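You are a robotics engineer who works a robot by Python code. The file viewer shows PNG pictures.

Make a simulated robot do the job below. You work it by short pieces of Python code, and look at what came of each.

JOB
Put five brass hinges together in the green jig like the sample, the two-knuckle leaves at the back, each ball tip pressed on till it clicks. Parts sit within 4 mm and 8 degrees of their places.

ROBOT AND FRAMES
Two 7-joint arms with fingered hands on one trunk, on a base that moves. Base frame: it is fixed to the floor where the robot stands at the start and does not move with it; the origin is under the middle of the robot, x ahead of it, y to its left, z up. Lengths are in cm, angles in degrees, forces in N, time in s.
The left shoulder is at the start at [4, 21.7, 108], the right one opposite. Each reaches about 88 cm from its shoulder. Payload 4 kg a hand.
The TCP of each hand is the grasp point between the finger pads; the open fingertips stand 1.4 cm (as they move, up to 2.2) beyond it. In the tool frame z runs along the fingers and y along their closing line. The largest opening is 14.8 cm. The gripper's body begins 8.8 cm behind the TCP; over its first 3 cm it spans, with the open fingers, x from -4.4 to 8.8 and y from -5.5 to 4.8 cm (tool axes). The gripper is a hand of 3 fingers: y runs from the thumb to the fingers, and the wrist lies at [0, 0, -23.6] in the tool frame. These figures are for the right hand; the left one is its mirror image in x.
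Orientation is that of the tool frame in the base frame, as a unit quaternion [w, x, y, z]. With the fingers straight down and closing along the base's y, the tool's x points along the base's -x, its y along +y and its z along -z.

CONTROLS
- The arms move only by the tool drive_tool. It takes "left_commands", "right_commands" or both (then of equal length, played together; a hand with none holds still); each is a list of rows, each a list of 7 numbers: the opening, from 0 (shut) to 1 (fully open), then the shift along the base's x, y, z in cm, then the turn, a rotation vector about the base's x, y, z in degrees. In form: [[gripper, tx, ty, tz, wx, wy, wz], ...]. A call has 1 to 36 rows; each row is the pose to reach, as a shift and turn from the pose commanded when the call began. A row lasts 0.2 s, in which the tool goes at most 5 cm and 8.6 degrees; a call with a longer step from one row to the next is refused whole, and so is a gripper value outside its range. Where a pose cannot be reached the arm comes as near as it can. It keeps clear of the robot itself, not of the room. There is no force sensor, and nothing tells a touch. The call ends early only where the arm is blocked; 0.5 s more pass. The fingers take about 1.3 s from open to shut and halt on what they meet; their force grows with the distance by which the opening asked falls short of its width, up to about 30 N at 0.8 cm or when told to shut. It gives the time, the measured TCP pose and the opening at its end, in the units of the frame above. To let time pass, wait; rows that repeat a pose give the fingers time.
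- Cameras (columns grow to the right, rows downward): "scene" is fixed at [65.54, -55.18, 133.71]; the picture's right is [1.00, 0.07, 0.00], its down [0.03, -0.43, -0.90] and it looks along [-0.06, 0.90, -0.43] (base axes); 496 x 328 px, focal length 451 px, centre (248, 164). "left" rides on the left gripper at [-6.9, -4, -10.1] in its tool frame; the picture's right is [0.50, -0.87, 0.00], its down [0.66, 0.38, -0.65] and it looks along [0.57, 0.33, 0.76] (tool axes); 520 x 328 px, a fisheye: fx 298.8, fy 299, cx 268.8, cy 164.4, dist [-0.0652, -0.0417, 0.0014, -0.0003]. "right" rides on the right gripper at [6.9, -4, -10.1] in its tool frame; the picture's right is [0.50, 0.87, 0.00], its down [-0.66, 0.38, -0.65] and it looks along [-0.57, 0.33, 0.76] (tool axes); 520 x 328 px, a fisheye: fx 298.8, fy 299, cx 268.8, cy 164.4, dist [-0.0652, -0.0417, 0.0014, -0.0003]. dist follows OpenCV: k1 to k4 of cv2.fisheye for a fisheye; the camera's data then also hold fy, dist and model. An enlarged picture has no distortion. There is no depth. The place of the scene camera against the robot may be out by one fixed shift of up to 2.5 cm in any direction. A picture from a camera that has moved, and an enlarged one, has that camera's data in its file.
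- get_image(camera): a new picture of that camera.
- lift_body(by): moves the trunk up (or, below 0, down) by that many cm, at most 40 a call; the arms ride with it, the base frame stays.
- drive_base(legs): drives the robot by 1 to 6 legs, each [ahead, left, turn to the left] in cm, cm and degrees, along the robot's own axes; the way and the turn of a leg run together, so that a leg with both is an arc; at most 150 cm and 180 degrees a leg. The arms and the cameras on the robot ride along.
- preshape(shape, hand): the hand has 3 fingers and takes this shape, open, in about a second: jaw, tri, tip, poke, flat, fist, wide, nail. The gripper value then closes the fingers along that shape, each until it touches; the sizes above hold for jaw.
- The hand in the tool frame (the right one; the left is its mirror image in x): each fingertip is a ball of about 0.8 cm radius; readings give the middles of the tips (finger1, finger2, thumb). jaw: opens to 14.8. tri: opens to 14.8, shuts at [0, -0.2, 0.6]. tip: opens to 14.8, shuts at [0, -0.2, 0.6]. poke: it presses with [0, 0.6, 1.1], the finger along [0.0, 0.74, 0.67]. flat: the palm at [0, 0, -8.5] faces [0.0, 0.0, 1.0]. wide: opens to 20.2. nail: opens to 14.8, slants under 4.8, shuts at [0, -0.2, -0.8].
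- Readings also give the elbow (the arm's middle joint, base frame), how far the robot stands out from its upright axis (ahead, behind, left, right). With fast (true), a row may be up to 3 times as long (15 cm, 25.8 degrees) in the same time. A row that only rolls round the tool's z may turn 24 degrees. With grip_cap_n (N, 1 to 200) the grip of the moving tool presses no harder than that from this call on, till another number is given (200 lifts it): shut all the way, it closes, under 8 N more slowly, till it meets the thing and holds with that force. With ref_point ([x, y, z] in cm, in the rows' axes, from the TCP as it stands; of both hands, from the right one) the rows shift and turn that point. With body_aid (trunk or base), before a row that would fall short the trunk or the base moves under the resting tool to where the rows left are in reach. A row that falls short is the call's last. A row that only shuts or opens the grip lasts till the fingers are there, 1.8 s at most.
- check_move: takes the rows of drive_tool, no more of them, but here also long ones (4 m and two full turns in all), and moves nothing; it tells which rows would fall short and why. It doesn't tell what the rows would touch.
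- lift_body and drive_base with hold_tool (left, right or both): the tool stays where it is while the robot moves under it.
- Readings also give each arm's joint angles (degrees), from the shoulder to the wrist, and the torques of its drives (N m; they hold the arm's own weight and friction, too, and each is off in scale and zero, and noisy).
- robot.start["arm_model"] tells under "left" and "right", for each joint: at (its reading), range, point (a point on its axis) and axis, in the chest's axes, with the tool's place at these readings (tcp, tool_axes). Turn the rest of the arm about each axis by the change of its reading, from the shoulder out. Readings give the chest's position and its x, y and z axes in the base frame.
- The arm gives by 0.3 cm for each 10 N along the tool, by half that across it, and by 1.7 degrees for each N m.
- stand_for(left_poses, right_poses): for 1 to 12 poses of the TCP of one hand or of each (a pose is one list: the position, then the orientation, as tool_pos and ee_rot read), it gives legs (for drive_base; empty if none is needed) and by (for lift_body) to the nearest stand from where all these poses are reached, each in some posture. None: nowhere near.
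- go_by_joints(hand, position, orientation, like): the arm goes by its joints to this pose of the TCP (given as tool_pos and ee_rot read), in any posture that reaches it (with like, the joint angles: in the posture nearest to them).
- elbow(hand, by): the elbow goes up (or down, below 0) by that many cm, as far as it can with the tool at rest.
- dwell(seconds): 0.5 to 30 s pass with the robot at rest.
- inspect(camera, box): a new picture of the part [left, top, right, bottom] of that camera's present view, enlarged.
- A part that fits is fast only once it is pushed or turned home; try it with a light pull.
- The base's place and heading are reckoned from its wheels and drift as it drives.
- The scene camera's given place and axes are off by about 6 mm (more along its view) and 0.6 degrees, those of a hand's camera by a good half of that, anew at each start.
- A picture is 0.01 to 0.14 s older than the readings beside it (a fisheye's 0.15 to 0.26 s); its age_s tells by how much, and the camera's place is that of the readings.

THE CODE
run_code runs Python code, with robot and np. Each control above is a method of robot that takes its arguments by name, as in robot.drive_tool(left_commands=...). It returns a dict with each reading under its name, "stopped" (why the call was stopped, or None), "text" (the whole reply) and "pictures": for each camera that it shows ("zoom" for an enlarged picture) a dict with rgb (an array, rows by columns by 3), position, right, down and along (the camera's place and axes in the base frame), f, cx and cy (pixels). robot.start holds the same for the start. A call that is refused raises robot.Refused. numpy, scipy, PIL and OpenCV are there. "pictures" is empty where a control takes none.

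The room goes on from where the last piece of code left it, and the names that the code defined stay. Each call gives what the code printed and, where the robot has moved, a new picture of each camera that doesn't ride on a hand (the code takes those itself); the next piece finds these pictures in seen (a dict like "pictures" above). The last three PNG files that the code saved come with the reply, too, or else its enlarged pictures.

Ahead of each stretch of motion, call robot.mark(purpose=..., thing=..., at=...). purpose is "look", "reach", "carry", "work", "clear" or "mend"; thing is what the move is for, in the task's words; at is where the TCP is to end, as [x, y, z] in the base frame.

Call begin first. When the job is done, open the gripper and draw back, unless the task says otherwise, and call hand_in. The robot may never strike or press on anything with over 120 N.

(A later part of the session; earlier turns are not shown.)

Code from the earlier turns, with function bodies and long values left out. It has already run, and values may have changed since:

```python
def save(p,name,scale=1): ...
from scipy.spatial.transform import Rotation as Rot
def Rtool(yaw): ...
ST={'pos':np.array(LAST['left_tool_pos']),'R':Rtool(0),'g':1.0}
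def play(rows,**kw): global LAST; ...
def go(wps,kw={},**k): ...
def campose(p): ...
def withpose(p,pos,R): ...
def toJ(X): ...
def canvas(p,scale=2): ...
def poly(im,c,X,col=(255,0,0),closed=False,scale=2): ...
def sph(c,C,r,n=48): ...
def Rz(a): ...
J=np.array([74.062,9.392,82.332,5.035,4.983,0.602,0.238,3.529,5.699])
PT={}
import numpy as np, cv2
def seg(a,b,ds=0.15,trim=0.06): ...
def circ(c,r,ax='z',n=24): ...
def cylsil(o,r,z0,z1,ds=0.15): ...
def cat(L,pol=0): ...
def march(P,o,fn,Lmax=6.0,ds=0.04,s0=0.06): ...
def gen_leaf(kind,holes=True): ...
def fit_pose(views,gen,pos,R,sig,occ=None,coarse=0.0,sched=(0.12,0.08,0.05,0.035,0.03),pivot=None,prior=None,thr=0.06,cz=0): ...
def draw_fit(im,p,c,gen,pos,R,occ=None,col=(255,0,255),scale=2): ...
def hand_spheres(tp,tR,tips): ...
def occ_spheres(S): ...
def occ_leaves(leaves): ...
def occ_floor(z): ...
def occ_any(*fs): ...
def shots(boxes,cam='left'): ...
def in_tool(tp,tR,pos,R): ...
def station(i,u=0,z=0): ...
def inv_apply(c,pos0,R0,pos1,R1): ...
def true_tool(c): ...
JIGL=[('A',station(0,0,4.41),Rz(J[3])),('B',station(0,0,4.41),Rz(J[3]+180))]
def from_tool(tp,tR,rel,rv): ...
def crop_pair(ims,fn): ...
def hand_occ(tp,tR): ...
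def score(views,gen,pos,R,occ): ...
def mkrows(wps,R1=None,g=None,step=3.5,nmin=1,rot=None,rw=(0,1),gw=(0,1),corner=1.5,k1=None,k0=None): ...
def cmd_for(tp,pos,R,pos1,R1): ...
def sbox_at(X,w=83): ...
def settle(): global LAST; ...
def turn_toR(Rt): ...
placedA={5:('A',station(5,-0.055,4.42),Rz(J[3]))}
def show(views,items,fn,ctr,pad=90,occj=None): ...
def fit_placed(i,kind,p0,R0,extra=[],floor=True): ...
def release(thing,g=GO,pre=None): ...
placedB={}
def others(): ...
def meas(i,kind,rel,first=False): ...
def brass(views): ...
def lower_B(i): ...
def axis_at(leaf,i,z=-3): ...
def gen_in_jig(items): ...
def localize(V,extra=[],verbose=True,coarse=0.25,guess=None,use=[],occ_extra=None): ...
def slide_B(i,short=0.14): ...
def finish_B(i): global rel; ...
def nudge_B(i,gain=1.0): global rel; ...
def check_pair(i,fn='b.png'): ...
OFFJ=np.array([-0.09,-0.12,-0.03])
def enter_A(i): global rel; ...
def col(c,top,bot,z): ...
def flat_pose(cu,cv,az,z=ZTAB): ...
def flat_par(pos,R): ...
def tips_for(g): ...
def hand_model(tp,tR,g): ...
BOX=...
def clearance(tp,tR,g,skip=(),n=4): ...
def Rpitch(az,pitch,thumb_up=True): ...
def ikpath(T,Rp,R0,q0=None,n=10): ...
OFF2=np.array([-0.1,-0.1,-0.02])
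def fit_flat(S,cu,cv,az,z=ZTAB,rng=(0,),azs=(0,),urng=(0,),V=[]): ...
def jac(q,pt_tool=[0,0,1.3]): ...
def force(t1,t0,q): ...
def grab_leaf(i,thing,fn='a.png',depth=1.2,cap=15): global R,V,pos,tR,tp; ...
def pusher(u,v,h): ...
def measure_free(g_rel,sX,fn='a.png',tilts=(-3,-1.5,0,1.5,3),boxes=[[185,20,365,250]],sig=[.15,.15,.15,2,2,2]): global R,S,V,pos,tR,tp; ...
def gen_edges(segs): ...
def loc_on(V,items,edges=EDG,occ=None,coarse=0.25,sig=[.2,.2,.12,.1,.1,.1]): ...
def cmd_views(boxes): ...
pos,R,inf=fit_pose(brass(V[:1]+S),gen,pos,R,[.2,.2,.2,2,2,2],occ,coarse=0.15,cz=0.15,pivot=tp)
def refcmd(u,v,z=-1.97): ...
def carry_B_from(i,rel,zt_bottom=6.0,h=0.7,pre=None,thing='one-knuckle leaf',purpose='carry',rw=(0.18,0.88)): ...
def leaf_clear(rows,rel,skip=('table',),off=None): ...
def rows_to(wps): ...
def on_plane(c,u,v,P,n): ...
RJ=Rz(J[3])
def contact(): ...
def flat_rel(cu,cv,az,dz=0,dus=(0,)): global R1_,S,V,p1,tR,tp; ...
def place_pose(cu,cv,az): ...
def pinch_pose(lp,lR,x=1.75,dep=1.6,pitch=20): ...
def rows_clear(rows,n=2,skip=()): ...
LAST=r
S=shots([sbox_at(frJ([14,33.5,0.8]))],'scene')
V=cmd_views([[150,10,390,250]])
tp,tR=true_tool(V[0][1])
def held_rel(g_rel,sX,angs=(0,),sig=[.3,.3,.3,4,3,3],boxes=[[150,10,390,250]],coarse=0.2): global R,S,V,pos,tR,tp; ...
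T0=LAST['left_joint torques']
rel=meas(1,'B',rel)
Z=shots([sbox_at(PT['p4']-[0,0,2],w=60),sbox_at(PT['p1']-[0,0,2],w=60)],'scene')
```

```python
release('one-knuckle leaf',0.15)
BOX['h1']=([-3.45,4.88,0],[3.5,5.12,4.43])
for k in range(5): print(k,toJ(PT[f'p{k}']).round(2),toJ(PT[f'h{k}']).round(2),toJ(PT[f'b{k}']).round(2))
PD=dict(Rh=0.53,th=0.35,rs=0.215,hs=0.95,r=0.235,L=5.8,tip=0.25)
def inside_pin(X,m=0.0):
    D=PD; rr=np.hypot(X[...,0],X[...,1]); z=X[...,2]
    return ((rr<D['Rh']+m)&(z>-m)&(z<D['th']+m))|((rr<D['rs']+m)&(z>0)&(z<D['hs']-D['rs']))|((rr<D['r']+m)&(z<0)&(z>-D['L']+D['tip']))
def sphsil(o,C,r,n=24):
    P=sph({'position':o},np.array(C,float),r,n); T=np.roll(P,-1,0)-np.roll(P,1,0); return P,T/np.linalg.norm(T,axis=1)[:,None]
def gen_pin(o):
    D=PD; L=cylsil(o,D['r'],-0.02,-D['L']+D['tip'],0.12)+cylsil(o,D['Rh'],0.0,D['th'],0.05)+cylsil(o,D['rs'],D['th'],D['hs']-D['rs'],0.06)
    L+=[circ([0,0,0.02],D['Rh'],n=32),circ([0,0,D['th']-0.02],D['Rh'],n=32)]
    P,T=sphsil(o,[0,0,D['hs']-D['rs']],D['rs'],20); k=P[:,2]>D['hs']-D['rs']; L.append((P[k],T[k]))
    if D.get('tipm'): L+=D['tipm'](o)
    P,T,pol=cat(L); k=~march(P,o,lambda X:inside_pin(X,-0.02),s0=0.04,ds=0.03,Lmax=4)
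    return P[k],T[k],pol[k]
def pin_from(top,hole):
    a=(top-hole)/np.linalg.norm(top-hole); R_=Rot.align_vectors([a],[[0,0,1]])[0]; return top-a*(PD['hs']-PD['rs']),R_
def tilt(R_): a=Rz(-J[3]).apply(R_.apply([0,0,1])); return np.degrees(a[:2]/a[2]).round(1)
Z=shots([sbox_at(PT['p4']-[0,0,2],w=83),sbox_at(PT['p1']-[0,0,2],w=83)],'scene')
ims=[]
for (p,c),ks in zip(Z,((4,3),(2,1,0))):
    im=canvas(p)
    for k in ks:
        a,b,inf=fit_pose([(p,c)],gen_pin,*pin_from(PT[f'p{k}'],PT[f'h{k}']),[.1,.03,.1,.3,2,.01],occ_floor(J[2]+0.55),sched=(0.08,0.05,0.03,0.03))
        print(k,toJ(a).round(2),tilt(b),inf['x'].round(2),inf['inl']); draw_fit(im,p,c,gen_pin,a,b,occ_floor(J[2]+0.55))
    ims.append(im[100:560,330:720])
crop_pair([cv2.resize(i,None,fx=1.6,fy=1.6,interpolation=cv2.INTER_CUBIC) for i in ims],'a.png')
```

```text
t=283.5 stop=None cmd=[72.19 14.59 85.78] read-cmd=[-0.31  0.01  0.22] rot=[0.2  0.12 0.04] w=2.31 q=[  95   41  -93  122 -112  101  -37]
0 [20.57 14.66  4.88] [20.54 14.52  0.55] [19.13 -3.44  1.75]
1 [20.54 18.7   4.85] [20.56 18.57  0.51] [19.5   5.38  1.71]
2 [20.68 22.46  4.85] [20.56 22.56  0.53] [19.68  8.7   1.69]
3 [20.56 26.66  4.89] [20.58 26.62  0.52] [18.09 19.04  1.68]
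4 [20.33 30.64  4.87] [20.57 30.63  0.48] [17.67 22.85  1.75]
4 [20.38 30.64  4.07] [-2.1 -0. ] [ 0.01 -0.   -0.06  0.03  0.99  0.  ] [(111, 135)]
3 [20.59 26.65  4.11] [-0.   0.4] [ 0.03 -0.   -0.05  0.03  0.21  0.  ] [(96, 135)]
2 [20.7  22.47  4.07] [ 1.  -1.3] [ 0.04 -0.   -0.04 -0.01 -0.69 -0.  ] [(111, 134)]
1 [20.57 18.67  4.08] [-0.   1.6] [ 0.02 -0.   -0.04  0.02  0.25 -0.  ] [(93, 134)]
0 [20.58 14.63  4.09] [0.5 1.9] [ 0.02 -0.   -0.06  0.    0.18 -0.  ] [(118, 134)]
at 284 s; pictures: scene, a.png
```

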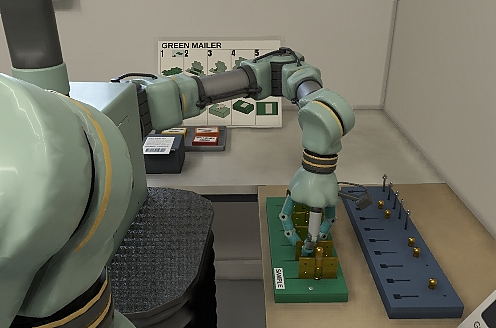

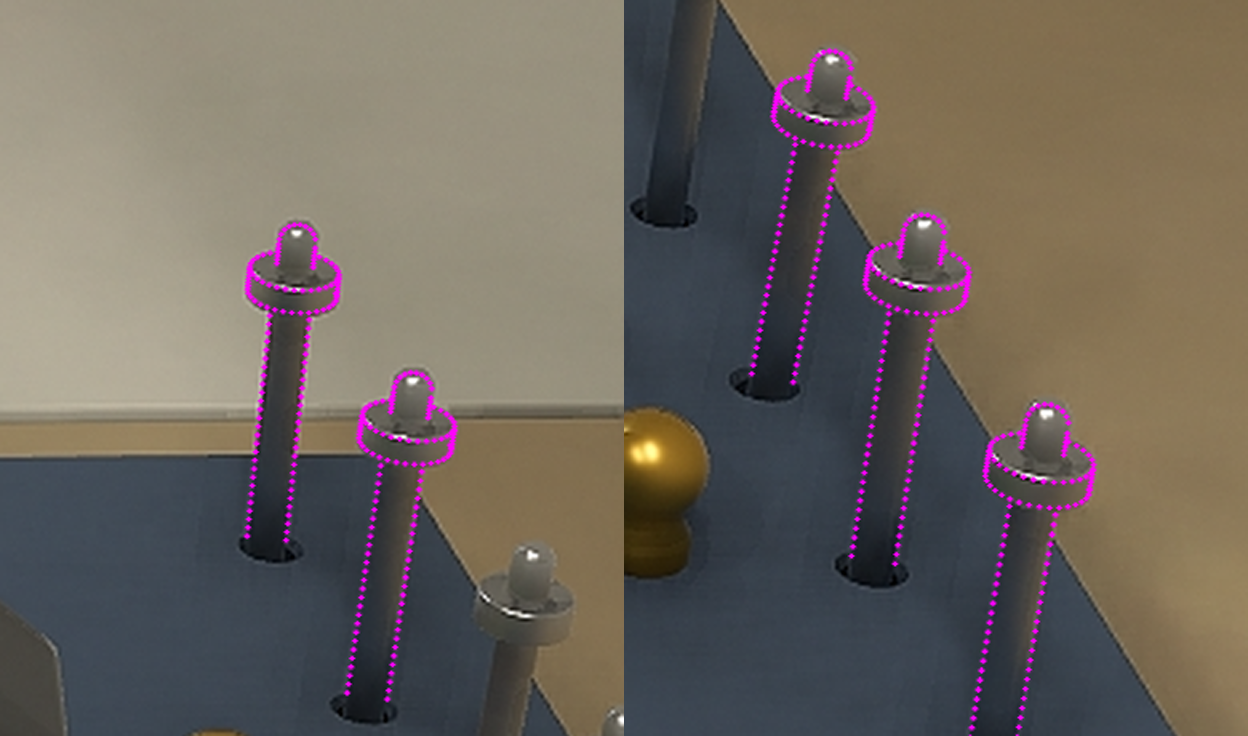

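```python
PD.update(Rh=0.51,th=0.32,rs=0.2,hs=1.0,r=0.228)
PIN={}
for (p,c),ks in zip(Z,((4,3),(2,1,0))):
    for k in ks:
        a,b,inf=fit_pose([(p,c)],gen_pin,*pin_from(PT[f'p{k}'],PT[f'h{k}']),[.1,.03,.1,.3,2,.01],occ_floor(J[2]+0.55),sched=(0.08,0.05,0.03,0.03)); PIN[k]=(a,b); print(k,toJ(a).round(2),tilt(b),inf['inl'])
YAWP=J[3]+30; GP=0.13; RPIN=Rtool(YAWP)
def pin_target(a,b):
    """TCP for the grip on the head, centred between the head and the hole's axis"""
    foot=a+b.apply([0,0,-5.6]); X=a*0.6+foot*0.4; X[2]=a[2]+0.12+0.5; return X
def to_pin(k,rise=5.0):
    T=pin_target(*PIN[k]); H=T+[0,0,2.2]-OFF2; P0=ST['pos'].copy(); zt=max(J[2]+8.8,P0[2]+rise)
    robot.mark(purpose='reach',thing='hinge pin',at=T.tolist())
    return mkrows([[P0[0],P0[1],zt],[H[0],H[1],zt],H],rot=turn_toR(RPIN),g=GP,gw=(0.4,0.8),rw=(0.3,0.9),corner=[2,2],step=3.5)
rows=to_pin(0); rows_clear(rows)
```

```text
4 [20.38 30.64  4.09] [-2.2 -0. ] [(111, 141)]
3 [20.58 26.65  4.15] [-0.2  0.4] [(108, 143)]
2 [20.69 22.47  4.1 ] [ 0.9 -1.3] [(109, 138)]
1 [20.56 18.68  4.11] [-0.2  1.6] [(98, 140)]
0 [20.58 14.64  4.11] [0.5 1.9] [(109, 139)]
[ 0.2  0.   0.   0.3  0.  -0.   0. ] [('k1', -0.17), ('h1', 0.21)]
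[ 0.2  0.   0.   1.9  0.  -0.   0. ] [('k1', -0.08), ('h1', 0.27)]
[ 0.2  0.5  0.2  4.7  0.  -0.   0. ] [('k0', 2.34), ('k1', 2.36)]
[ 0.2  3.2  1.7  5.2  0.  -0.   0. ] [('h1', 3.13), ('h2', 3.28)]
[ 0.2  6.   3.2  5.2  0.2 -0.1  1. ] [('h2', 3.13), ('h1', 3.39)]
[ 0.1  8.8  4.7  5.2  1.1 -0.6  5.4] [('h2', 3.68), ('h1', 5.36)]
[ 0.1 11.7  6.1  5.2  2.3 -1.2 10.8] [('h2', 5.73), ('h3', 6.53)]
[ 0.1 14.5  7.6  5.2  3.4 -1.8 16.1] [('pin0', 4.9), ('pin1', 6.17)]
[ 0.1 17.3  9.1  5.2  4.6 -2.5 21.5] [('pin0', 2.85), ('pin1', 4.33)]
[ 0.1 19.8 10.4  5.2  5.7 -3.1 26.8] [('pin0', 2.22), ('pin1', 3.13)]
[ 0.1 21.1 11.1  4.3  6.4 -3.5 30.3] [('pin0', 1.61), ('pin1', 2.12)]
[ 0.1 21.1 11.1  3.5  6.6 -3.5 30.9] [('pin0', 0.92), ('pin1', 1.54)]
[ 0.1 21.1 11.1  3.3  6.6 -3.5 30.9] [('pin0', 0.83), ('pin1', 1.47)]
at 284 s; pictures: none, as the robot has not moved
```

```python
play(rows); settle()
placedA[1],placedB[1]=check_pair(1)
def look_pin(k,fn='a.png'):
    global V,S,tp,tR
    V=cmd_views([[205,85,335,215]]); tp,tR=true_tool(V[0][1]); a,b=PIN[k]
    occ=occ_any(hand_occ(tp,tR),occ_floor(J[2]+0.55))
    S=shots([sbox_at(a)],'scene')
    a1,b1,inf=fit_pose(V,gen_pin,a,b,[.3,.3,.05,2,2,.01],occ,coarse=0.35,sched=(0.08,0.05,0.03,0.03),pivot=a)
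    print('pin in hand view',toJ(a1).round(2),tilt(b1),inf['x'].round(2),inf['inl'])
    im=canvas(V[0][0]); draw_fit(im,*V[0],gen_pin,a1,b1,occ); im2=canvas(S[0][0]); draw_fit(im2,*S[0],gen_pin,a,b,occ)
    for w in tp+tR.apply(LAST['left_fingertips']): poly(im2,S[0][1],sph(S[0][1],w,0.6),closed=True)
    crop_pair([cv2.resize(im,(656,656),interpolation=cv2.INTER_AREA),im2[:,200:800]],fn); return a1,b1
a1,b1=look_pin(0)
```

```text
t=286.5 stop=None cmd=[93.31 25.69 89.11] read-cmd=[-0.24 -0.13  0.08] rot=[ 0.07  0.14 -0.04] w=1.92 q=[ 101   34 -101   71 -114  107  -52]
A [(149, 176)] top [ 4.700e-02 -3.000e-03  4.421e+00] bottom knuckle [ 0.039  0.012 -1.579] bottom outer [ 3.444  0.019 -1.584] tilt [0.14 0.08 0.12]
B [(138, 163)] top [-0.019  0.01   4.414] bottom knuckle [ 0.028  0.022 -1.586] bottom outer [-3.377  0.041 -1.612] tilt [ 0.12 -0.45 -0.32]
pin in hand view [20.54 14.68  4.13] [0.7 1.3] [-0.05  0.04  0.02  0.62  0.25 -0.  ] [(89, 137)]
at 287 s; pictures: scene, b.png, a.png
```

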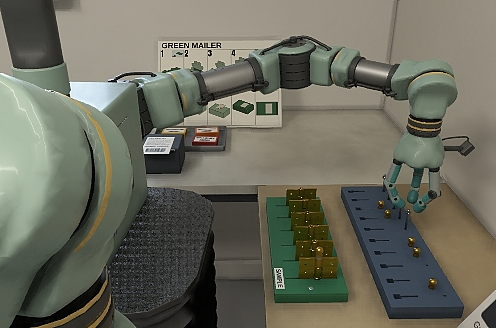

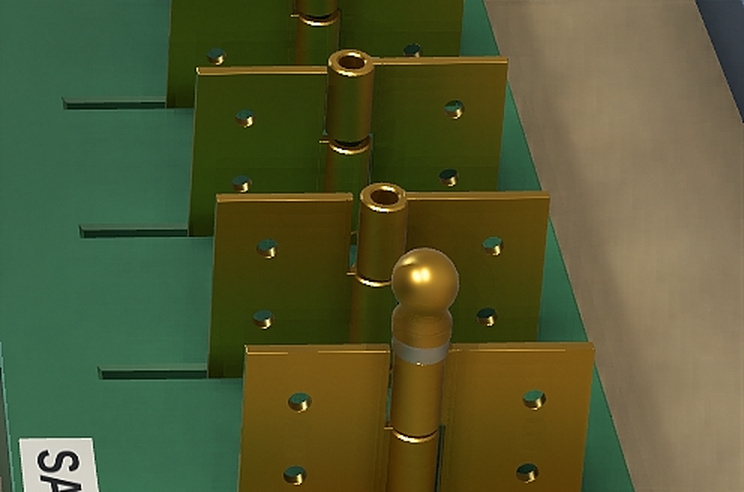

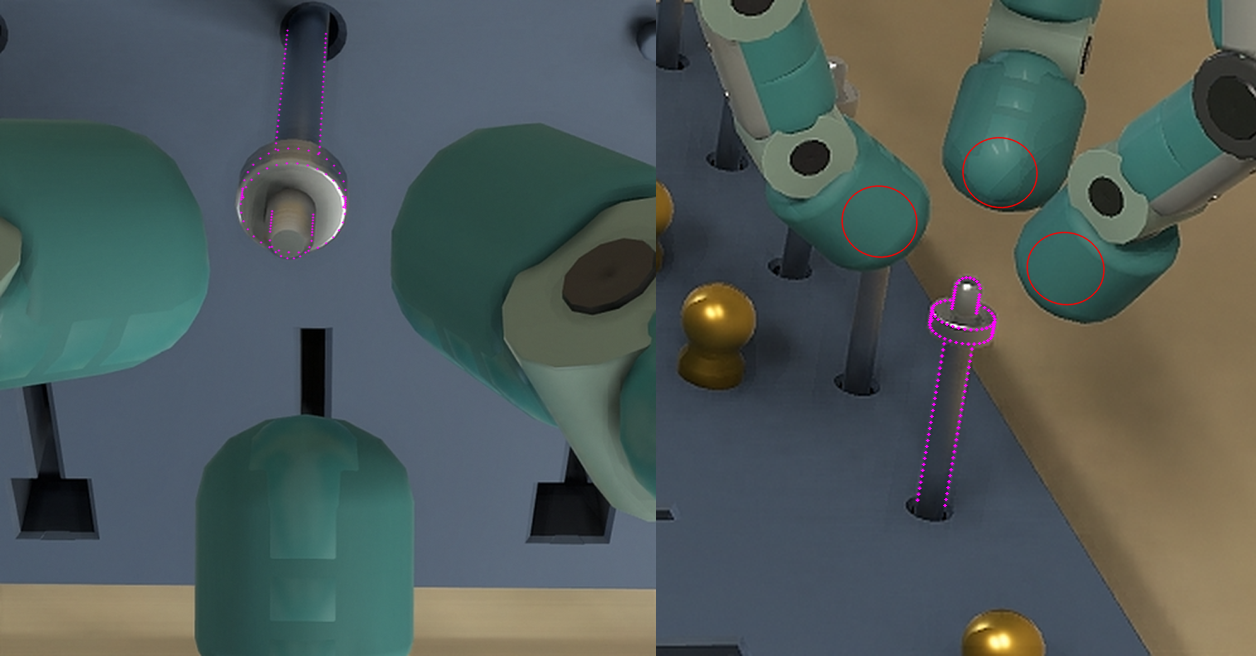

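```python
def grip_pin(a1,b1,cap=12):
    T=pin_target(a1,b1)-OFF2
    rows=mkrows([T+[0,0,0.9],T],nmin=5,corner=0.5); rows.append([0]+rows[-1][1:])
    play(rows,grip_cap_n=cap); settle(); print(LAST['left_fingertips'],LAST['left_grip_width'])
grip_pin(a1,b1)
V=cmd_views([[205,85,335,215]]); tp,tR=true_tool(V[0][1]); S=shots([sbox_at(a1)],'scene')
occ=occ_any(hand_occ(tp,tR),occ_floor(J[2]+0.55))
pos,R,inf=fit_pose(V+S,gen_pin,a1,b1,[.2,.2,.2,2,2,.01],occ,coarse=0.15,cz=0.15,sched=(0.08,0.05,0.03,0.03),pivot=a1); print(toJ(pos),tilt(R),inf['inl'],in_tool(tp,tR,pos,R))
im=canvas(V[0][0]); draw_fit(im,*V[0],gen_pin,pos,R,occ); im2=canvas(S[0][0]); draw_fit(im2,*S[0],gen_pin,pos,R,occ)
crop_pair([cv2.resize(im,(656,656),interpolation=cv2.INTER_AREA),im2[:,200:800]],'a.png')
```

```text
t=289.5 stop=None cmd=[93.25 25.76 86.93] read-cmd=[-0.21 -0.13  0.24] rot=[ 0.11  0.03 -0.15] w=0.72 q=[  98   34 -101   72 -114  104  -51]
[[-0.98, 0.56, 0.43], [1.0, 0.54, 0.53], [-0.01, -0.86, 0.54]] 0.71
[20.46490079 14.74853166  4.22299083] [-0.4  3. ] [(47, 78), (55, 80)] (array([ 0.02 ,  0.124, -0.524]), array([ -3.15,   0.18, -35.1 ]))
at 290 s; pictures: scene, a.png
```

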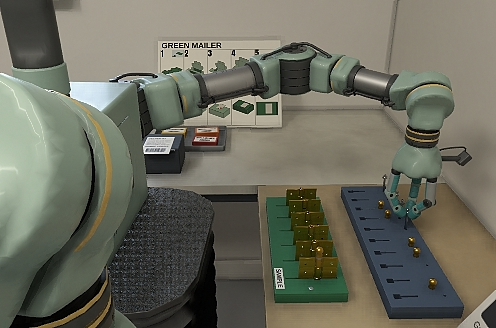

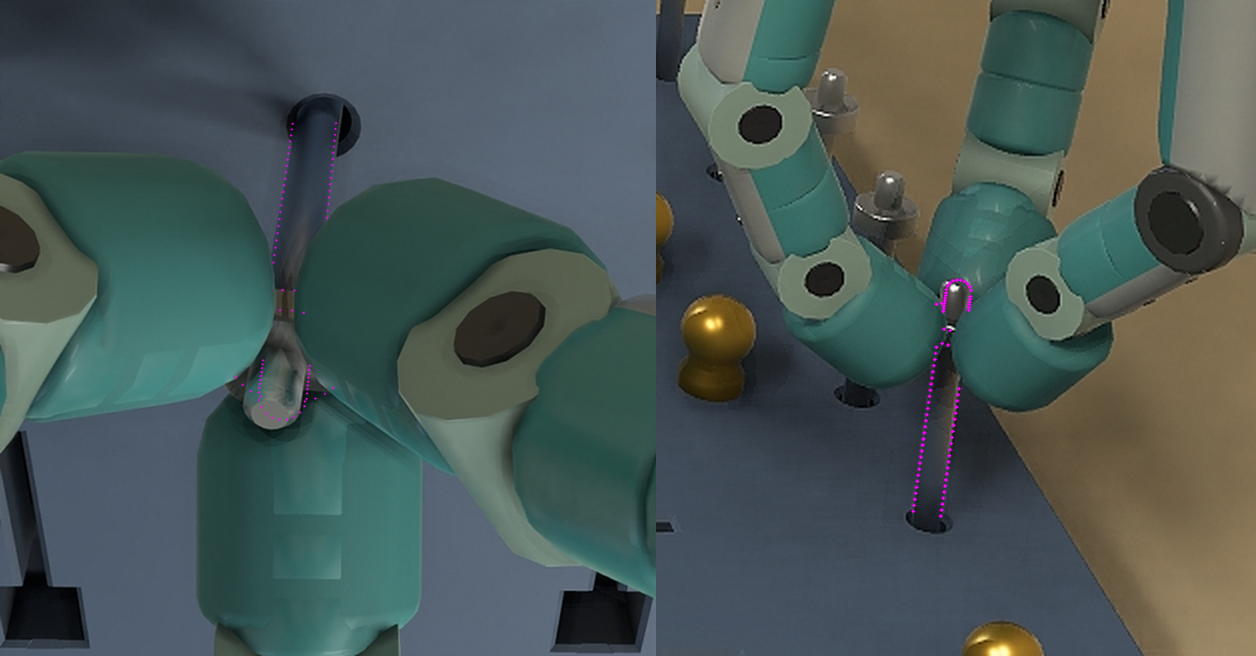

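```python
def upright(R_):
    """the smallest turn that stands the pin upright"""
    return Rot.align_vectors([[0,0,1]],[R_.apply([0,0,1])])[0]
def bore(i):
    return placedA[i][1].copy()
def carry_pin(i,h=6.9,comp=1.0):
    X=bore(i); X[2]=J[2]+4.42+h; D=Rot.from_rotvec(upright(R).as_rotvec()*comp)
    H=X+D.apply(tp-pos)-OFFJ; P0=ST['pos'].copy(); zt=H[2]+0.8
    robot.mark(purpose='carry',thing='hinge pin',at=(H-[0,0,h-0.4]).tolist())
    return mkrows([[P0[0],P0[1],zt],[H[0],H[1],zt],H],rot=np.degrees(D.as_rotvec()),rw=(0.35,0.8),corner=[2.0,0.8],step=3.0,k0=4.5)
relP=in_tool(tp,tR,pos,R)
rows=carry_pin(1); print(np.round(rows,1)[:,1:4].tolist())
play(rows); settle(); print(LAST['left_fingertips'])
V=shots([[205,40,335,215]]); S=shots([sbox_at(station(1,0,7.5))],'scene'); save(V[0][0],'a.png',1.5); save(S[0][0],'b.png',2)
```

```text
[[0.0, 0.0, 0.1], [0.0, 0.0, 0.9], [0.0, 0.0, 2.5], [0.0, 0.0, 5.1], [-0.7, -0.4, 7.6], [-3.2, -1.9, 7.9], [-5.7, -3.4, 7.9], [-8.2, -4.8, 7.9], [-10.7, -6.3, 7.9], [-13.1, -7.8, 7.9], [-15.6, -9.2, 7.9], [-17.8, -10.5, 7.9], [-19.3, -11.4, 7.8], [-19.5, -11.5, 7.2], [-19.5, -11.5, 7.1]]
t=293.3 stop=None cmd=[73.77 14.24 94.03] read-cmd=[-0.32 -0.1   0.28] rot=[-0.19 -0.02 -0.01] w=0.64 q=[ 106   35  -90  119 -113  116  -10]
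[[-0.98, 0.56, 0.43], [1.06, 0.62, 0.48], [-0.01, -0.86, 0.54]]
at 294 s; pictures: scene, a.png, b.png
```

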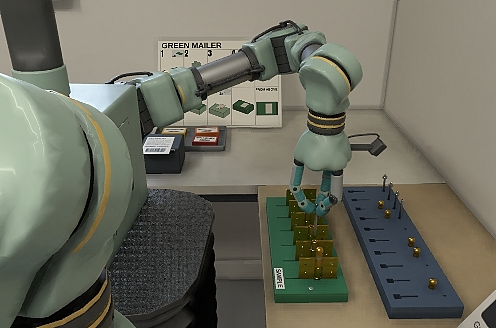

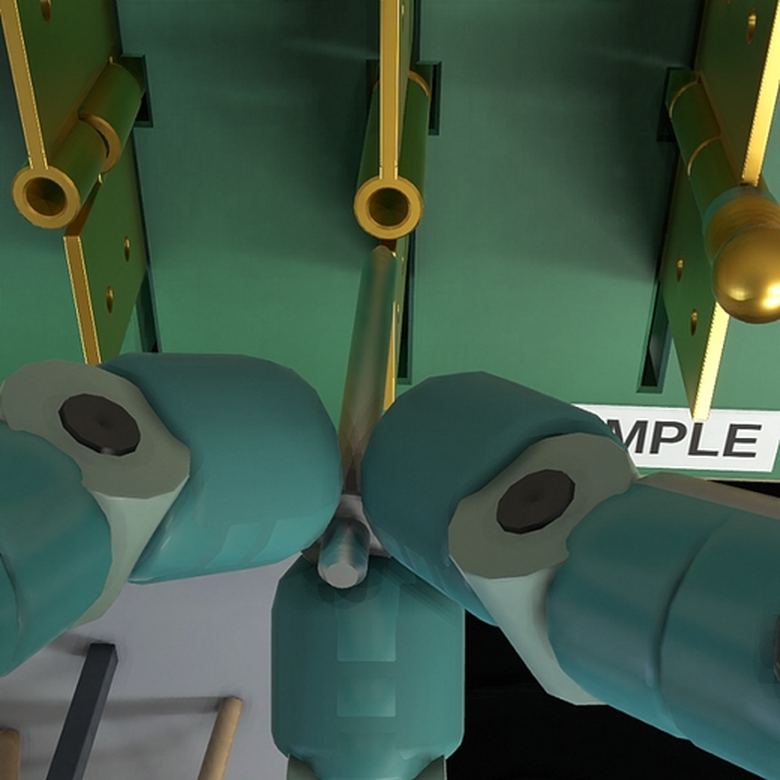

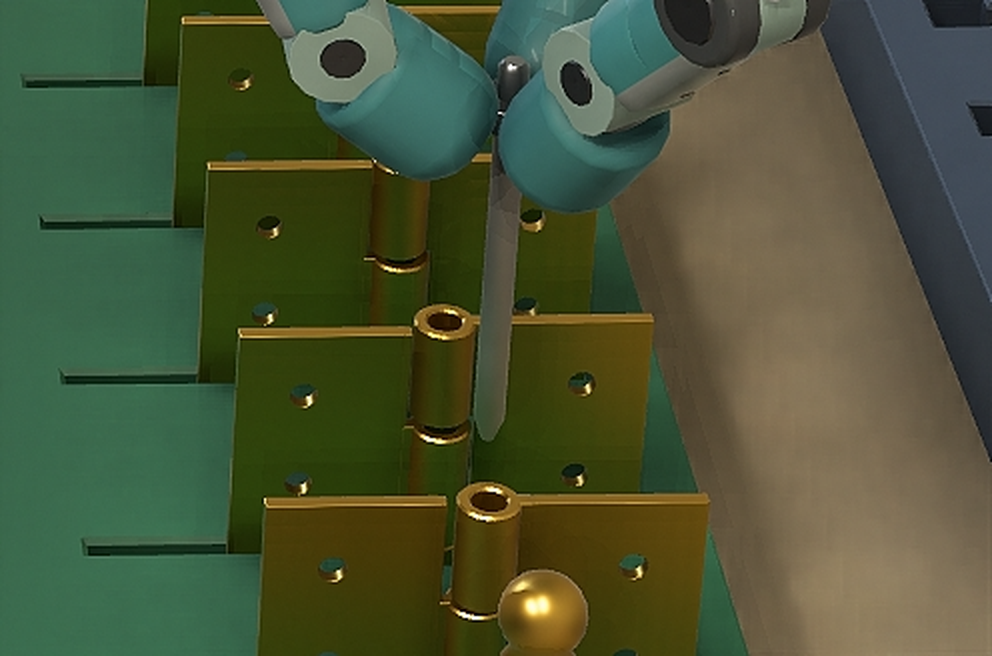

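```python
PD.update(tip=0.36,L=5.85,rt=0.09)
def tipm(o):
    D=PD; d=np.hypot(o[0],o[1]); a=np.arctan2(o[1],o[0]); out=[]
    k=(D['r']-D['rt'])/D['tip']; b=np.arccos(np.clip((D['r']+k*(o[2]+D['L']-D['tip']))/d,-1,1))
    for s in(1,-1):
        e=np.array([np.cos(a+s*b),np.sin(a+s*b),0]); out.append(seg(e*D['r']+[0,0,-D['L']+D['tip']],e*D['rt']+[0,0,-D['L']],0.04,0.02))
    P,T=circ([0,0,-D['L']],D['rt'],n=16); m=(P[:,:2]@o[:2])/d/D['rt']>0.4; out.append((P[m],T[m])); return out
PD['tipm']=tipm
def inside_pin(X,m=0.0):
    D=PD; rr=np.hypot(X[...,0],X[...,1]); z=X[...,2]
    return ((rr<D['Rh']+m)&(z>-m)&(z<D['th']+m))|((rr<D['rs']+m)&(z>0)&(z<D['hs']-D['rs']))|((rr<D['r']+m)&(z<0)&(z>-D['L']+D['tip']))
def hand_occ2(tp,tR):
    S_=hand_spheres(tp,tR,LAST['left_fingertips']); S_[:,3]-=0.1; return occ_spheres(S_)
def occ_pin(pos,R):
    P=[pos+R.apply([0,0,z]) for z in np.arange(0,-5.9,-0.2)]; return occ_spheres(np.c_[P,np.full(len(P),0.33)])
def loc_hinges(V,i,extra_occ=None,coarse=0.2,guess=None,top=None):
    """place the hand camera by the two-knuckle leaves standing in the jig"""
    t0,r0=true_tool(V[0][1]); guess=ST['pos']+OFFJ if guess is None else guess
    V=[(p,withpose(c,c['position']+guess-t0,campose(c)[1])) for p,c in V]
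    ho=hand_occ2(guess,r0); ho=ho if extra_occ is None else occ_any(ho,extra_occ); allL=JIGL+others(); Vj=[]
    for lf in [placedA[k] for k in (i-1,i,i+1) if k in placedA]+([JIGL[0]] if i==1 else []):
        o2=occ_any(ho,occ_floor(J[2]),occ_leaves([e for e in allL if e is not lf and np.linalg.norm(e[1]-lf[1])<6]))
        Vj+=[({**p,'gen':gen_in_jig([(gen_leaf('A'),lf[1],lf[2])]),'occ':o2},c) for p,c in brass(V[:1])]
    ps,Rr,inf=fit_pose(Vj,None,J[:3],Rz(J[3]),[.25,.25,.12,.1,.1,.1],None,coarse=coarse,cz=0.15,pivot=guess,sched=(0.06,0.04,0.03,0.03))
    V2=[(p,inv_apply(c,J[:3],Rz(J[3]),ps,Rr)) for p,c in V]; print('loc',inf['x'].round(2),inf['inl']); return V2
def meas_pin(i,g_rel,box=[215,45,325,215],first=False,fn='a.png'):
    global V,S,tp,tR,pos,R
    V=shots([box]); tR=true_tool(V[0][1])[1]; g=from_tool(ST['pos']+OFFJ,tR,*g_rel)
    mid=(g[0]+bore(i))/2; S=shots([sbox_at(mid)],'scene')
    if first:
        occ=occ_any(occ_floor(J[2]),occ_leaves([placedB[i]]+JIGL),occ_pin(*g),hand_occ2(ST['pos']+OFFJ,tR))
        a,b,inf=fit_pose(brass(S),gen_leaf('A'),*placedA[i][1:],[.1,.02,.02,.2,.5,.3],occ,sched=(0.05,0.035,0.03)); placedA[i]=('A',a,b); print('A by scene',inf['x'].round(2),inf['inl'])
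    V=loc_hinges(V,i,occ_pin(*g)); tp,tR=true_tool(V[0][1]); g=from_tool(tp,tR,*g_rel); print('tool-cmd',(tp-ST['pos']).round(2))
    occ=occ_any(hand_occ2(tp,tR),lambda X,o:X[:,2]<J[2]+4.5); cands=[]
    for du,dv in ([(0,0),(2,0),(-2,0),(0,2),(0,-2)] if first else [(0,0)]):
        D=Rot.from_rotvec(np.radians(RJ.apply([du,dv,0])))
        cands.append(fit_pose(V+S,gen_pin,g[0],D*g[1],[.1,.1,.1,2,2,.01],occ,sched=(0.14,0.1,0.07,0.05,0.035,0.03),pivot=g[0],thr=0.04))
    sc_=[score(V+S,gen_pin,c_[0],c_[1],occ) for c_ in cands]; pos,R,inf=cands[int(np.argmax(sc_))]
    tipP=pos+R.apply([0,0,-PD['L']]); B0=bore(i); ax=R.apply([0,0,1]); cross=pos+ax*(B0[2]-pos[2])/ax[2]
    print(np.round(sc_,2),inf['inl'],'head',Rz(-J[3]).apply(pos-B0).round(2),'tip',Rz(-J[3]).apply(tipP-B0).round(2),'axis at mouth',Rz(-J[3]).apply(cross-B0)[:2].round(2),'tilt',tilt(R))
    oA=occ_any(hand_occ2(tp,tR),occ_floor(J[2]),occ_leaves([placedB[i]]))
    show(V+S,[(gen_pin,pos,R,occ,(255,0,255)),(gen_leaf('A'),*placedA[i][1:],oA,(0,255,255))],fn,np.array([pos+R.apply([0,0,1]),B0+[0,0,-1.5]]),pad=130)
    return in_tool(tp,tR,pos,R)
relP=meas_pin(1,relP,first=True); print(relP)
```

```text
A by scene [0.   0.   0.   0.03 0.12 0.02] [(124, 149)]
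loc [-0.01 -0.   -0.02 -0.05 -0.04  0.13] [(70, 107), (39, 81), (37, 84)]
tool-cmd [-0.08 -0.12 -0.01]
[0.63 0.62 0.5  0.63 0.31] [(101, 117), (112, 126)] head [-0.09  0.06  6.96] tip [-0.1   0.07  1.11] axis at mouth [-0.1   0.07] tilt [ 0.1 -0.1]
(array([-0.028,  0.226, -0.491]), array([-2.920e+00,  3.000e-02, -3.509e+01]))
at 294 s; pictures: a.png
```

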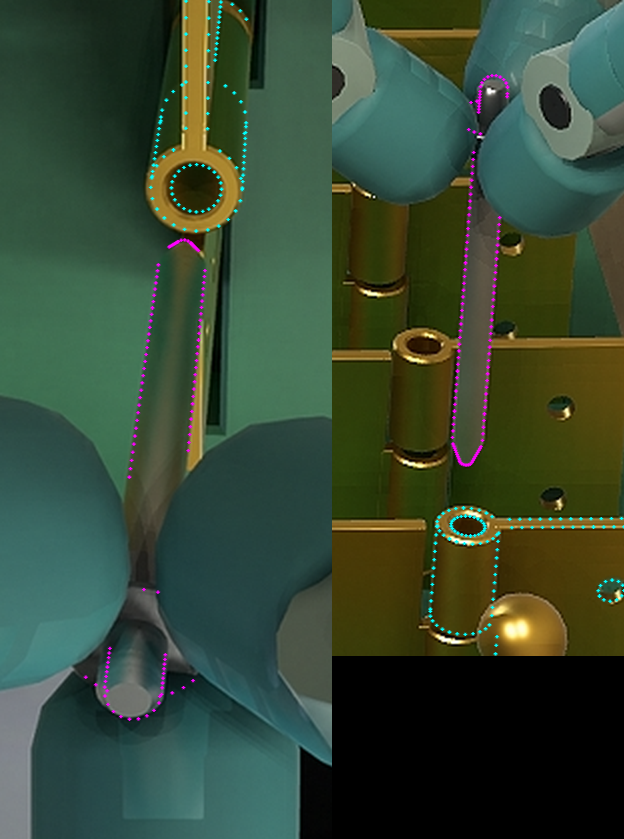

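```python
def F(): return force(LAST['left_joint torques'],T0,LAST['left_joint angles'])
def pin_down(i,depth,lead=0.35,nmin=7):
    B0=bore(i); ax=placedA[i][2].apply([0,0,1]); D=upright(R)
    def cp(d): return cmd_for(tp,pos,R,B0+np.array([0,0,PD['L']-d]),D*R)
    c1,cR=cp(depth); w=[c1] if lead is None else [cp(-lead)[0],c1]
    robot.mark(purpose='carry',thing='hinge pin',at=cp(5.45)[0].tolist())
    go(w,R1=cR,rw=(0,0.35),nmin=nmin,corner=0.15,k0=nmin*0.6,k1=2.5)
T0=LAST['left_joint torques']
pin_down(1,1.3); settle(); print(F())
relP=meas_pin(1,relP); print(relP)
```

```text
t=295.4 stop=None cmd=[73.86 14.19 91.62] read-cmd=[-0.18 -0.07  0.33] rot=[-0.13  0.06 -0.01] w=0.67 q=[ 103   35  -91  119 -115  114   -8]
[ 0. -0.  0.]
loc [ 0.    0.    0.12 -0.13 -0.01  0.06] [(77, 122), (23, 45), (38, 59)]
tool-cmd [-0.09 -0.12 -0.15]
[0.57] [(53, 77), (77, 84)] head [ 0.04 -0.01  4.48] tip [ 0.07  0.   -1.37] axis at mouth [0.06 0.  ] tilt [-0.3 -0.1]
(array([ 0.011,  0.201, -0.428]), array([ -3.12,  -0.28, -35.08]))
at 296 s; pictures: scene, a.png
```

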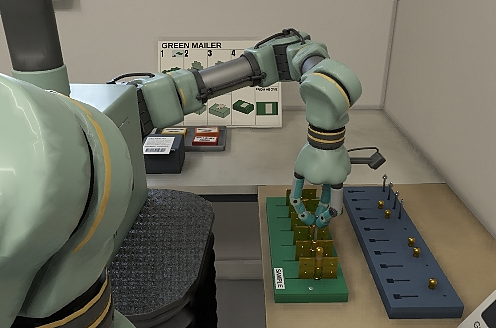

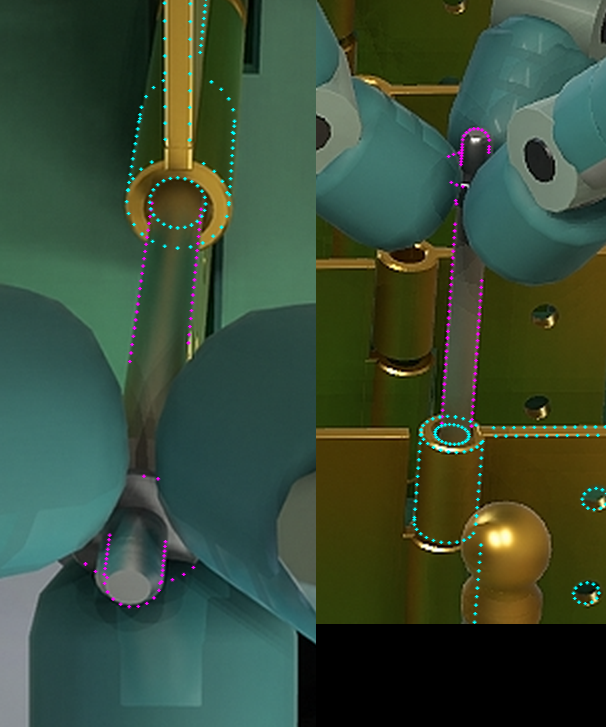

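```python
d=pos[2]-bore(1)[2]-0.48
go([ST['pos']+RJ.apply([-0.02,0,-d])],nmin=8); settle(); print(F(),LAST['left_fingertips'])
S=shots([sbox_at(station(1,0,4.5),w=62)],'scene'); save(S[0][0],'a.png',2)
```

```text
t=297.5 stop=None cmd=[73.84 14.19 87.63] read-cmd=[-0.2  -0.11  0.31] rot=[-0.17  0.17 -0.  ] w=0.64 q=[  98   35  -93  121 -119  110   -6]
[-0.2  0.   4.2] [[-0.98, 0.56, 0.43], [1.06, 0.62, 0.48], [0.05, -0.87, 0.42]]
at 298 s; pictures: scene, a.png
```

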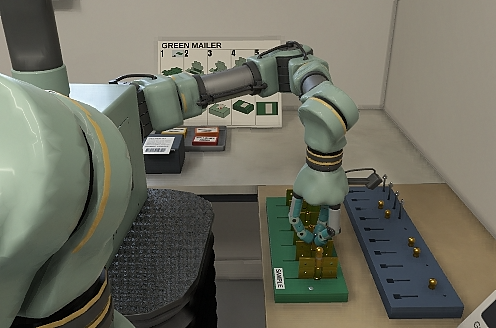

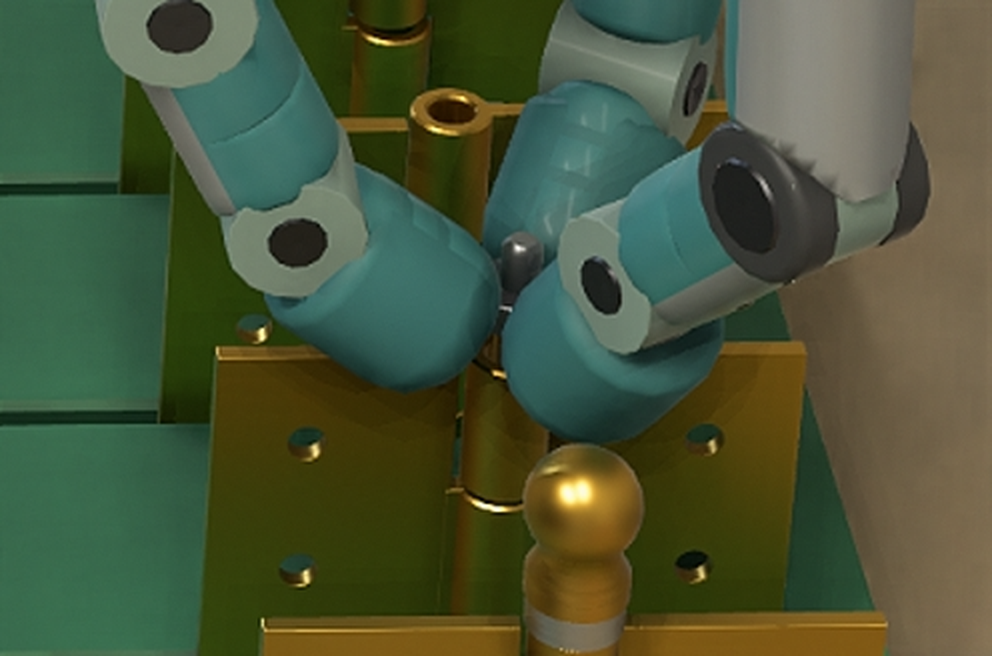

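```python
robot.mark(purpose='clear',thing='hinge pin',at=(ST['pos']+[0,0,3]).tolist())
play([[GP,0,0,0,0,0,0]]); settle(); print(F())
def seat(i,guess=0.1,fn='a.png'):
    S=shots([sbox_at(station(i,0,4.5),w=83)],'scene'); occ=occ_any(hand_occ(ST['pos']+OFFJ,ST['R']),occ_floor(J[2]+4.4)); c_=[]
    for z in (0,0.2,0.4): c_.append(fit_pose(S,gen_pin,bore(i)+[0,0,z],Rot.identity(),[.05,.01,.3,.1,.1,.01],occ,sched=(0.1,0.07,0.05,0.03)))
    sc_=[score(S,gen_pin,a[0],a[1],occ) for a in c_]; a,b,inf=c_[int(np.argmax(sc_))]; print('head over knuckle',Rz(-J[3]).apply(a-bore(i)).round(2),np.round(sc_,2),inf['inl'])
    im=canvas(S[0][0],4); im2=im.copy(); draw_fit(im2,*S[0],gen_pin,a,b,occ,scale=4); crop_pair([im[400:950,700:1300],im2[400:950,700:1300]],fn); return a
seat(1); V=shots([[205,85,335,215]]); save(V[0][0],'b.png',1.5)
```

```text
t=299.4 stop=None cmd=[73.84 14.19 87.63] read-cmd=[-0.05  0.01  0.28] rot=[-0.17  0.17 -0.  ] w=2.13 q=[  98   35  -93  121 -119  110   -6]
[1.2 0.  4. ]
head over knuckle [-0.06  0.01  0.06] [0.25 0.25 0.24] [(49, 84)]
at 300 s; pictures: scene, a.png, b.png
```

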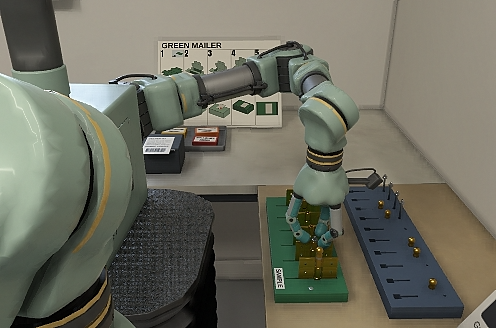

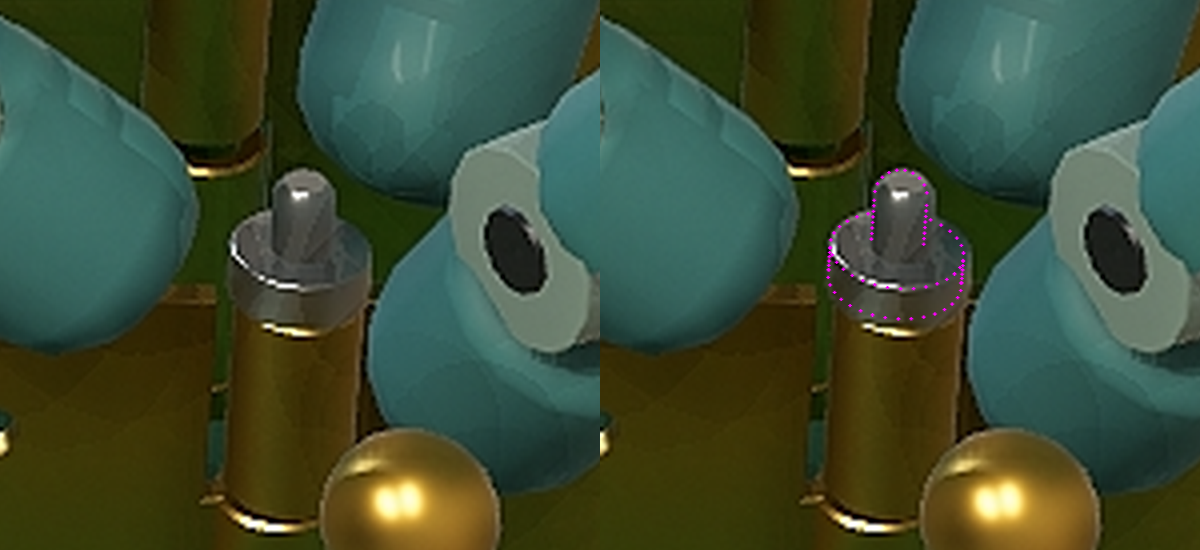

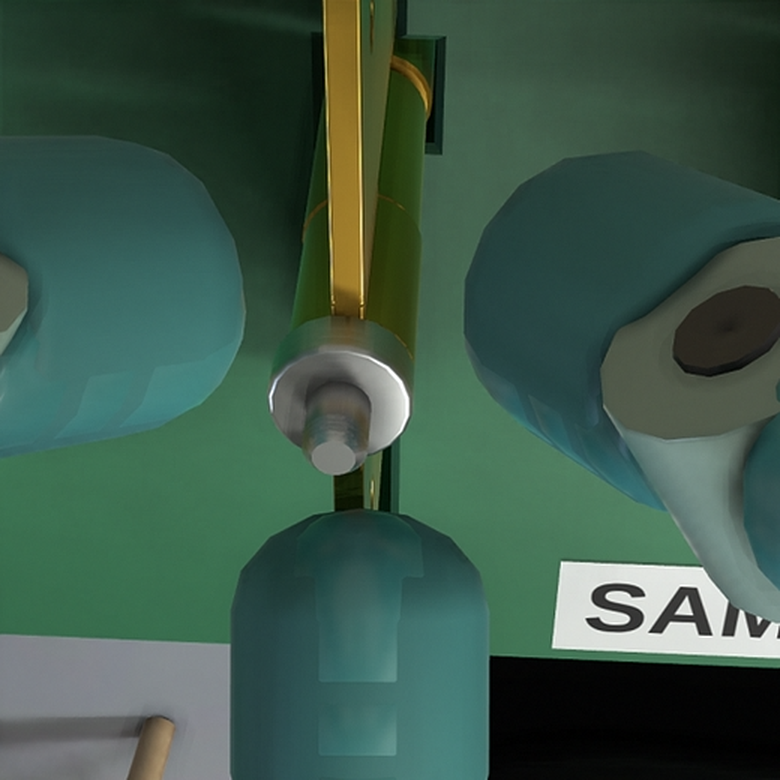

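```python
def fetch_pin(k,i):
    global V,S,tp,tR,pos,R,relP,T0
    del BOX[f'pin{k}']
    play(to_pin(k,rise=3.0)); settle(); a1,b1=look_pin(k,fn='b.png')
    assert np.linalg.norm(a1-PIN[k][0])<0.3
    grip_pin(a1,b1); assert 0.5<LAST['left_grip_width']<1.0
    V=cmd_views([[205,85,335,215]]); tp,tR=true_tool(V[0][1]); S=shots([sbox_at(a1)],'scene')
    occ=occ_any(hand_occ2(tp,tR),occ_floor(J[2]+0.55)); X=tp+tR.apply([0,0.12,0.5])
    pos,R,inf=fit_pose(V+S,gen_pin,X,upright(b1)*b1,[.2,.2,.2,2,2,.01],occ,coarse=0.15,cz=0.15,sched=(0.14,0.1,0.08,0.05,0.03,0.03),pivot=X); relP=in_tool(tp,tR,pos,R); print(toJ(pos).round(2),tilt(R),inf['inl'],relP)
    assert abs(tilt(R)).max()<6
    relP=(relP[0]*0.5+np.array([-0.01,0.21,-0.47])*0.5,relP[1]); pos,R=from_tool(tp,tR,*relP)
    play(carry_pin(i,h=6.7)); settle(); T0=LAST['left_joint torques']; print(LAST['left_fingertips'])
    relP=meas_pin(i,relP,first=True); print(relP)
del BOX['pin0']; BOX['k1']=([-0.52,4.48,0],[0.52,5.52,5.45])
fetch_pin(1,2)
```

```text
t=302.7 stop=None cmd=[92.95 29.73 89.12] read-cmd=[-0.18 -0.12  0.13] rot=[0.22 0.07 0.21] w=1.97 q=[ 102   38 -103   71 -113  107  -57]
pin in hand view [20.39 18.62  4.14] [0.3 1.3] [-0.16 -0.07  0.03  0.26  0.53 -0.  ] [(90, 135)]
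t=305.9 stop=None cmd=[92.78 29.68 86.95] read-cmd=[-0.22 -0.1   0.27] rot=[ 0.22  0.07 -0.04] w=0.95 q=[ 100   38 -102   72 -114  104  -55]
[[-0.8, 0.5, 0.47], [0.9, 0.61, 0.47], [-0.04, -1.23, 0.43]] 0.92
[20.46 18.43  4.08] [-0.2 -0.4] [(50, 65), (56, 79)] (array([-0.005, -0.161, -0.686]), array([  0.11,  -0.36, -35.11]))
t=309.7 stop=None cmd=[73.3  19.36 93.89] read-cmd=[-0.12 -0.04  0.19] rot=[0.39 0.17 0.1 ] w=0.94 q=[ 106   45  -91  122 -112  113  -16]
[[-0.74, 0.43, 0.43], [0.96, 0.4, 0.47], [-0.04, -1.23, 0.43]]
A by scene [-0.01 -0.   -0.    0.    0.05 -0.04] [(125, 138)]
loc [-0.13 -0.03  0.05  0.01  0.02  0.01] [(51, 94), (45, 91), (43, 55)]
tool-cmd [ 0.04 -0.09 -0.08]
[0.61 0.45 0.46 0.61 0.6 ] [(102, 121), (119, 129)] head [ 0.09 -0.2   6.78] tip [0.11 0.03 0.94] axis at mouth [0.12 0.06] tilt [-0.2 -2.2]
(array([-0.16 , -0.141, -0.455]), array([  2.19,  -0.97, -35.1 ]))
at 310 s; pictures: scene, b.png, a.png
```

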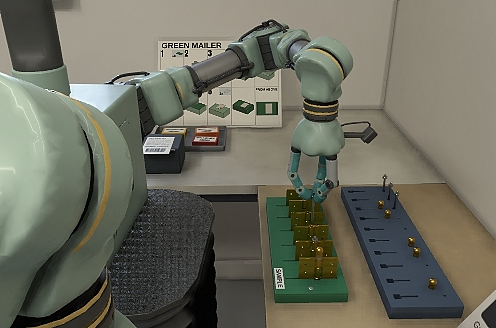

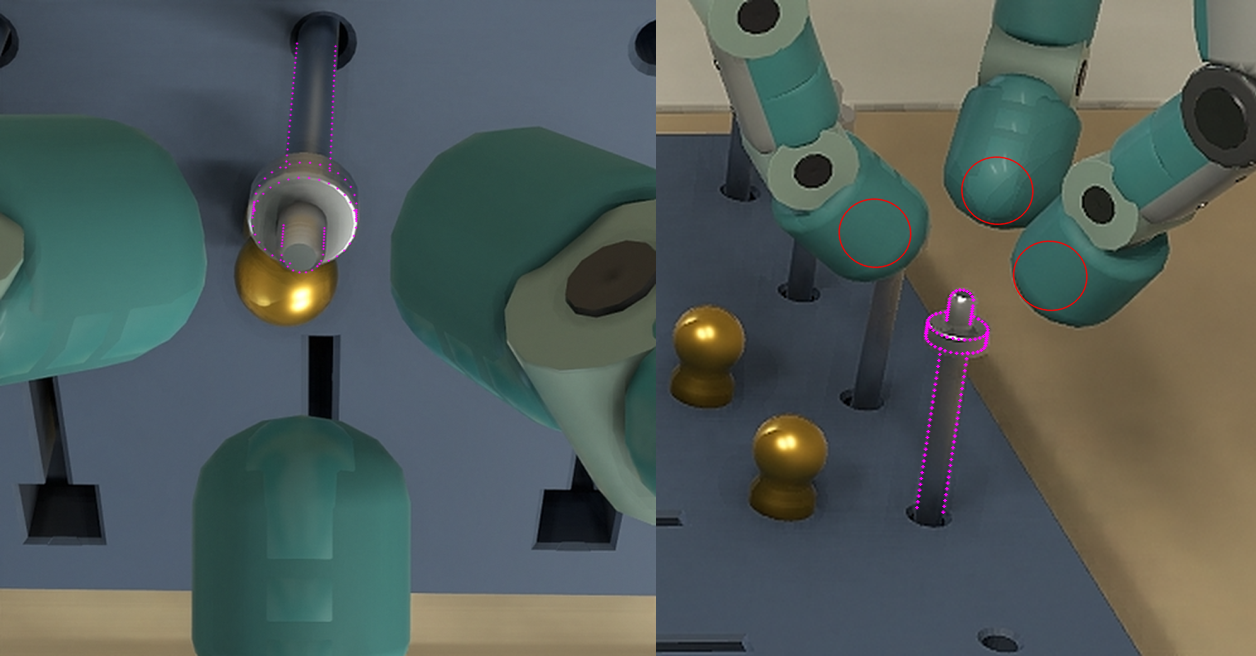

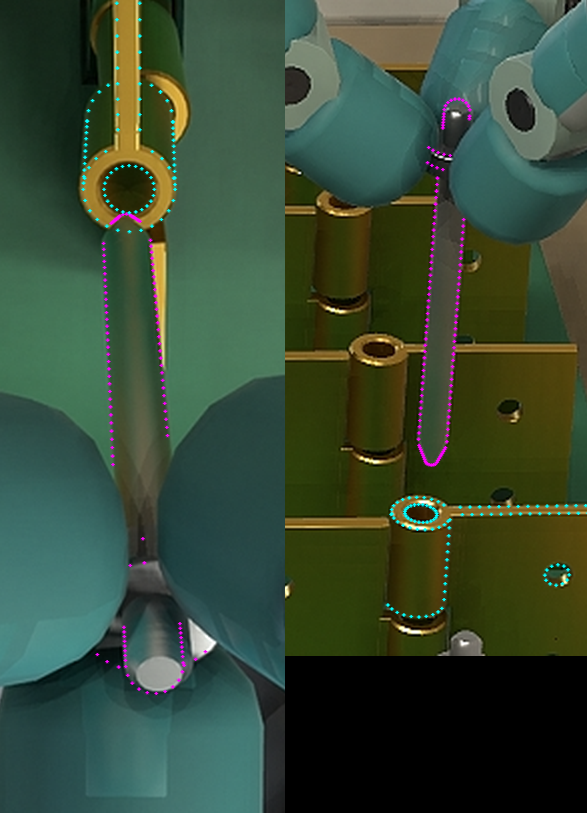

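```python
def put_pin(i):
    pin_down(i,1.3); f=F(); print('F',f)
    if np.linalg.norm(f)>2.5: print('blocked'); return False
    go([ST['pos']+[0,0,-(PD['L']-1.3-0.72)]],nmin=7,k0=2.5); f=F(); print('F',f,LAST['left_fingertips'])
    if np.linalg.norm(f)>5: print('blocked'); return False
    robot.mark(purpose='clear',thing='hinge pin',at=(ST['pos']+[0,0,3]).tolist())
    play([[GP,0,0,0,0,0,0]]); seat(i)
    BOX[f'k{i}']=([-0.52,i*J[4]-0.52,0],[0.52,i*J[4]+0.52,5.45]); return True
put_pin(2)
```

```text
t=312.1 stop=None cmd=[73.19 19.57 91.65] read-cmd=[-0.19 -0.06  0.05] rot=[ 0.18 -0.01  0.11] w=0.9 q=[ 102   48  -91  124 -113  110  -14]
F [-0.1  0.5  0.9]
t=314.0 stop=None cmd=[73.19 19.57 87.82] read-cmd=[-0.22 -0.15  0.2 ] rot=[ 0.18 -0.01  0.11] w=0.88 q=[  98   48  -92  125 -116  106  -12]
F [ 0.7  0.2 -1. ] [[-0.84, 0.41, 0.43], [1.06, 0.5, 0.63], [-0.04, -1.23, 0.43]]
t=315.4 stop=None cmd=[73.19 19.57 87.82] read-cmd=[-0.18 -0.08  0.21] rot=[-0.07  0.03  0.11] w=1.94 q=[  98   48  -92  125 -116  106  -12]
head over knuckle [-0.04  0.    0.05] [0.3  0.3  0.24] [(46, 60)]
at 315 s; pictures: scene, a.png
```

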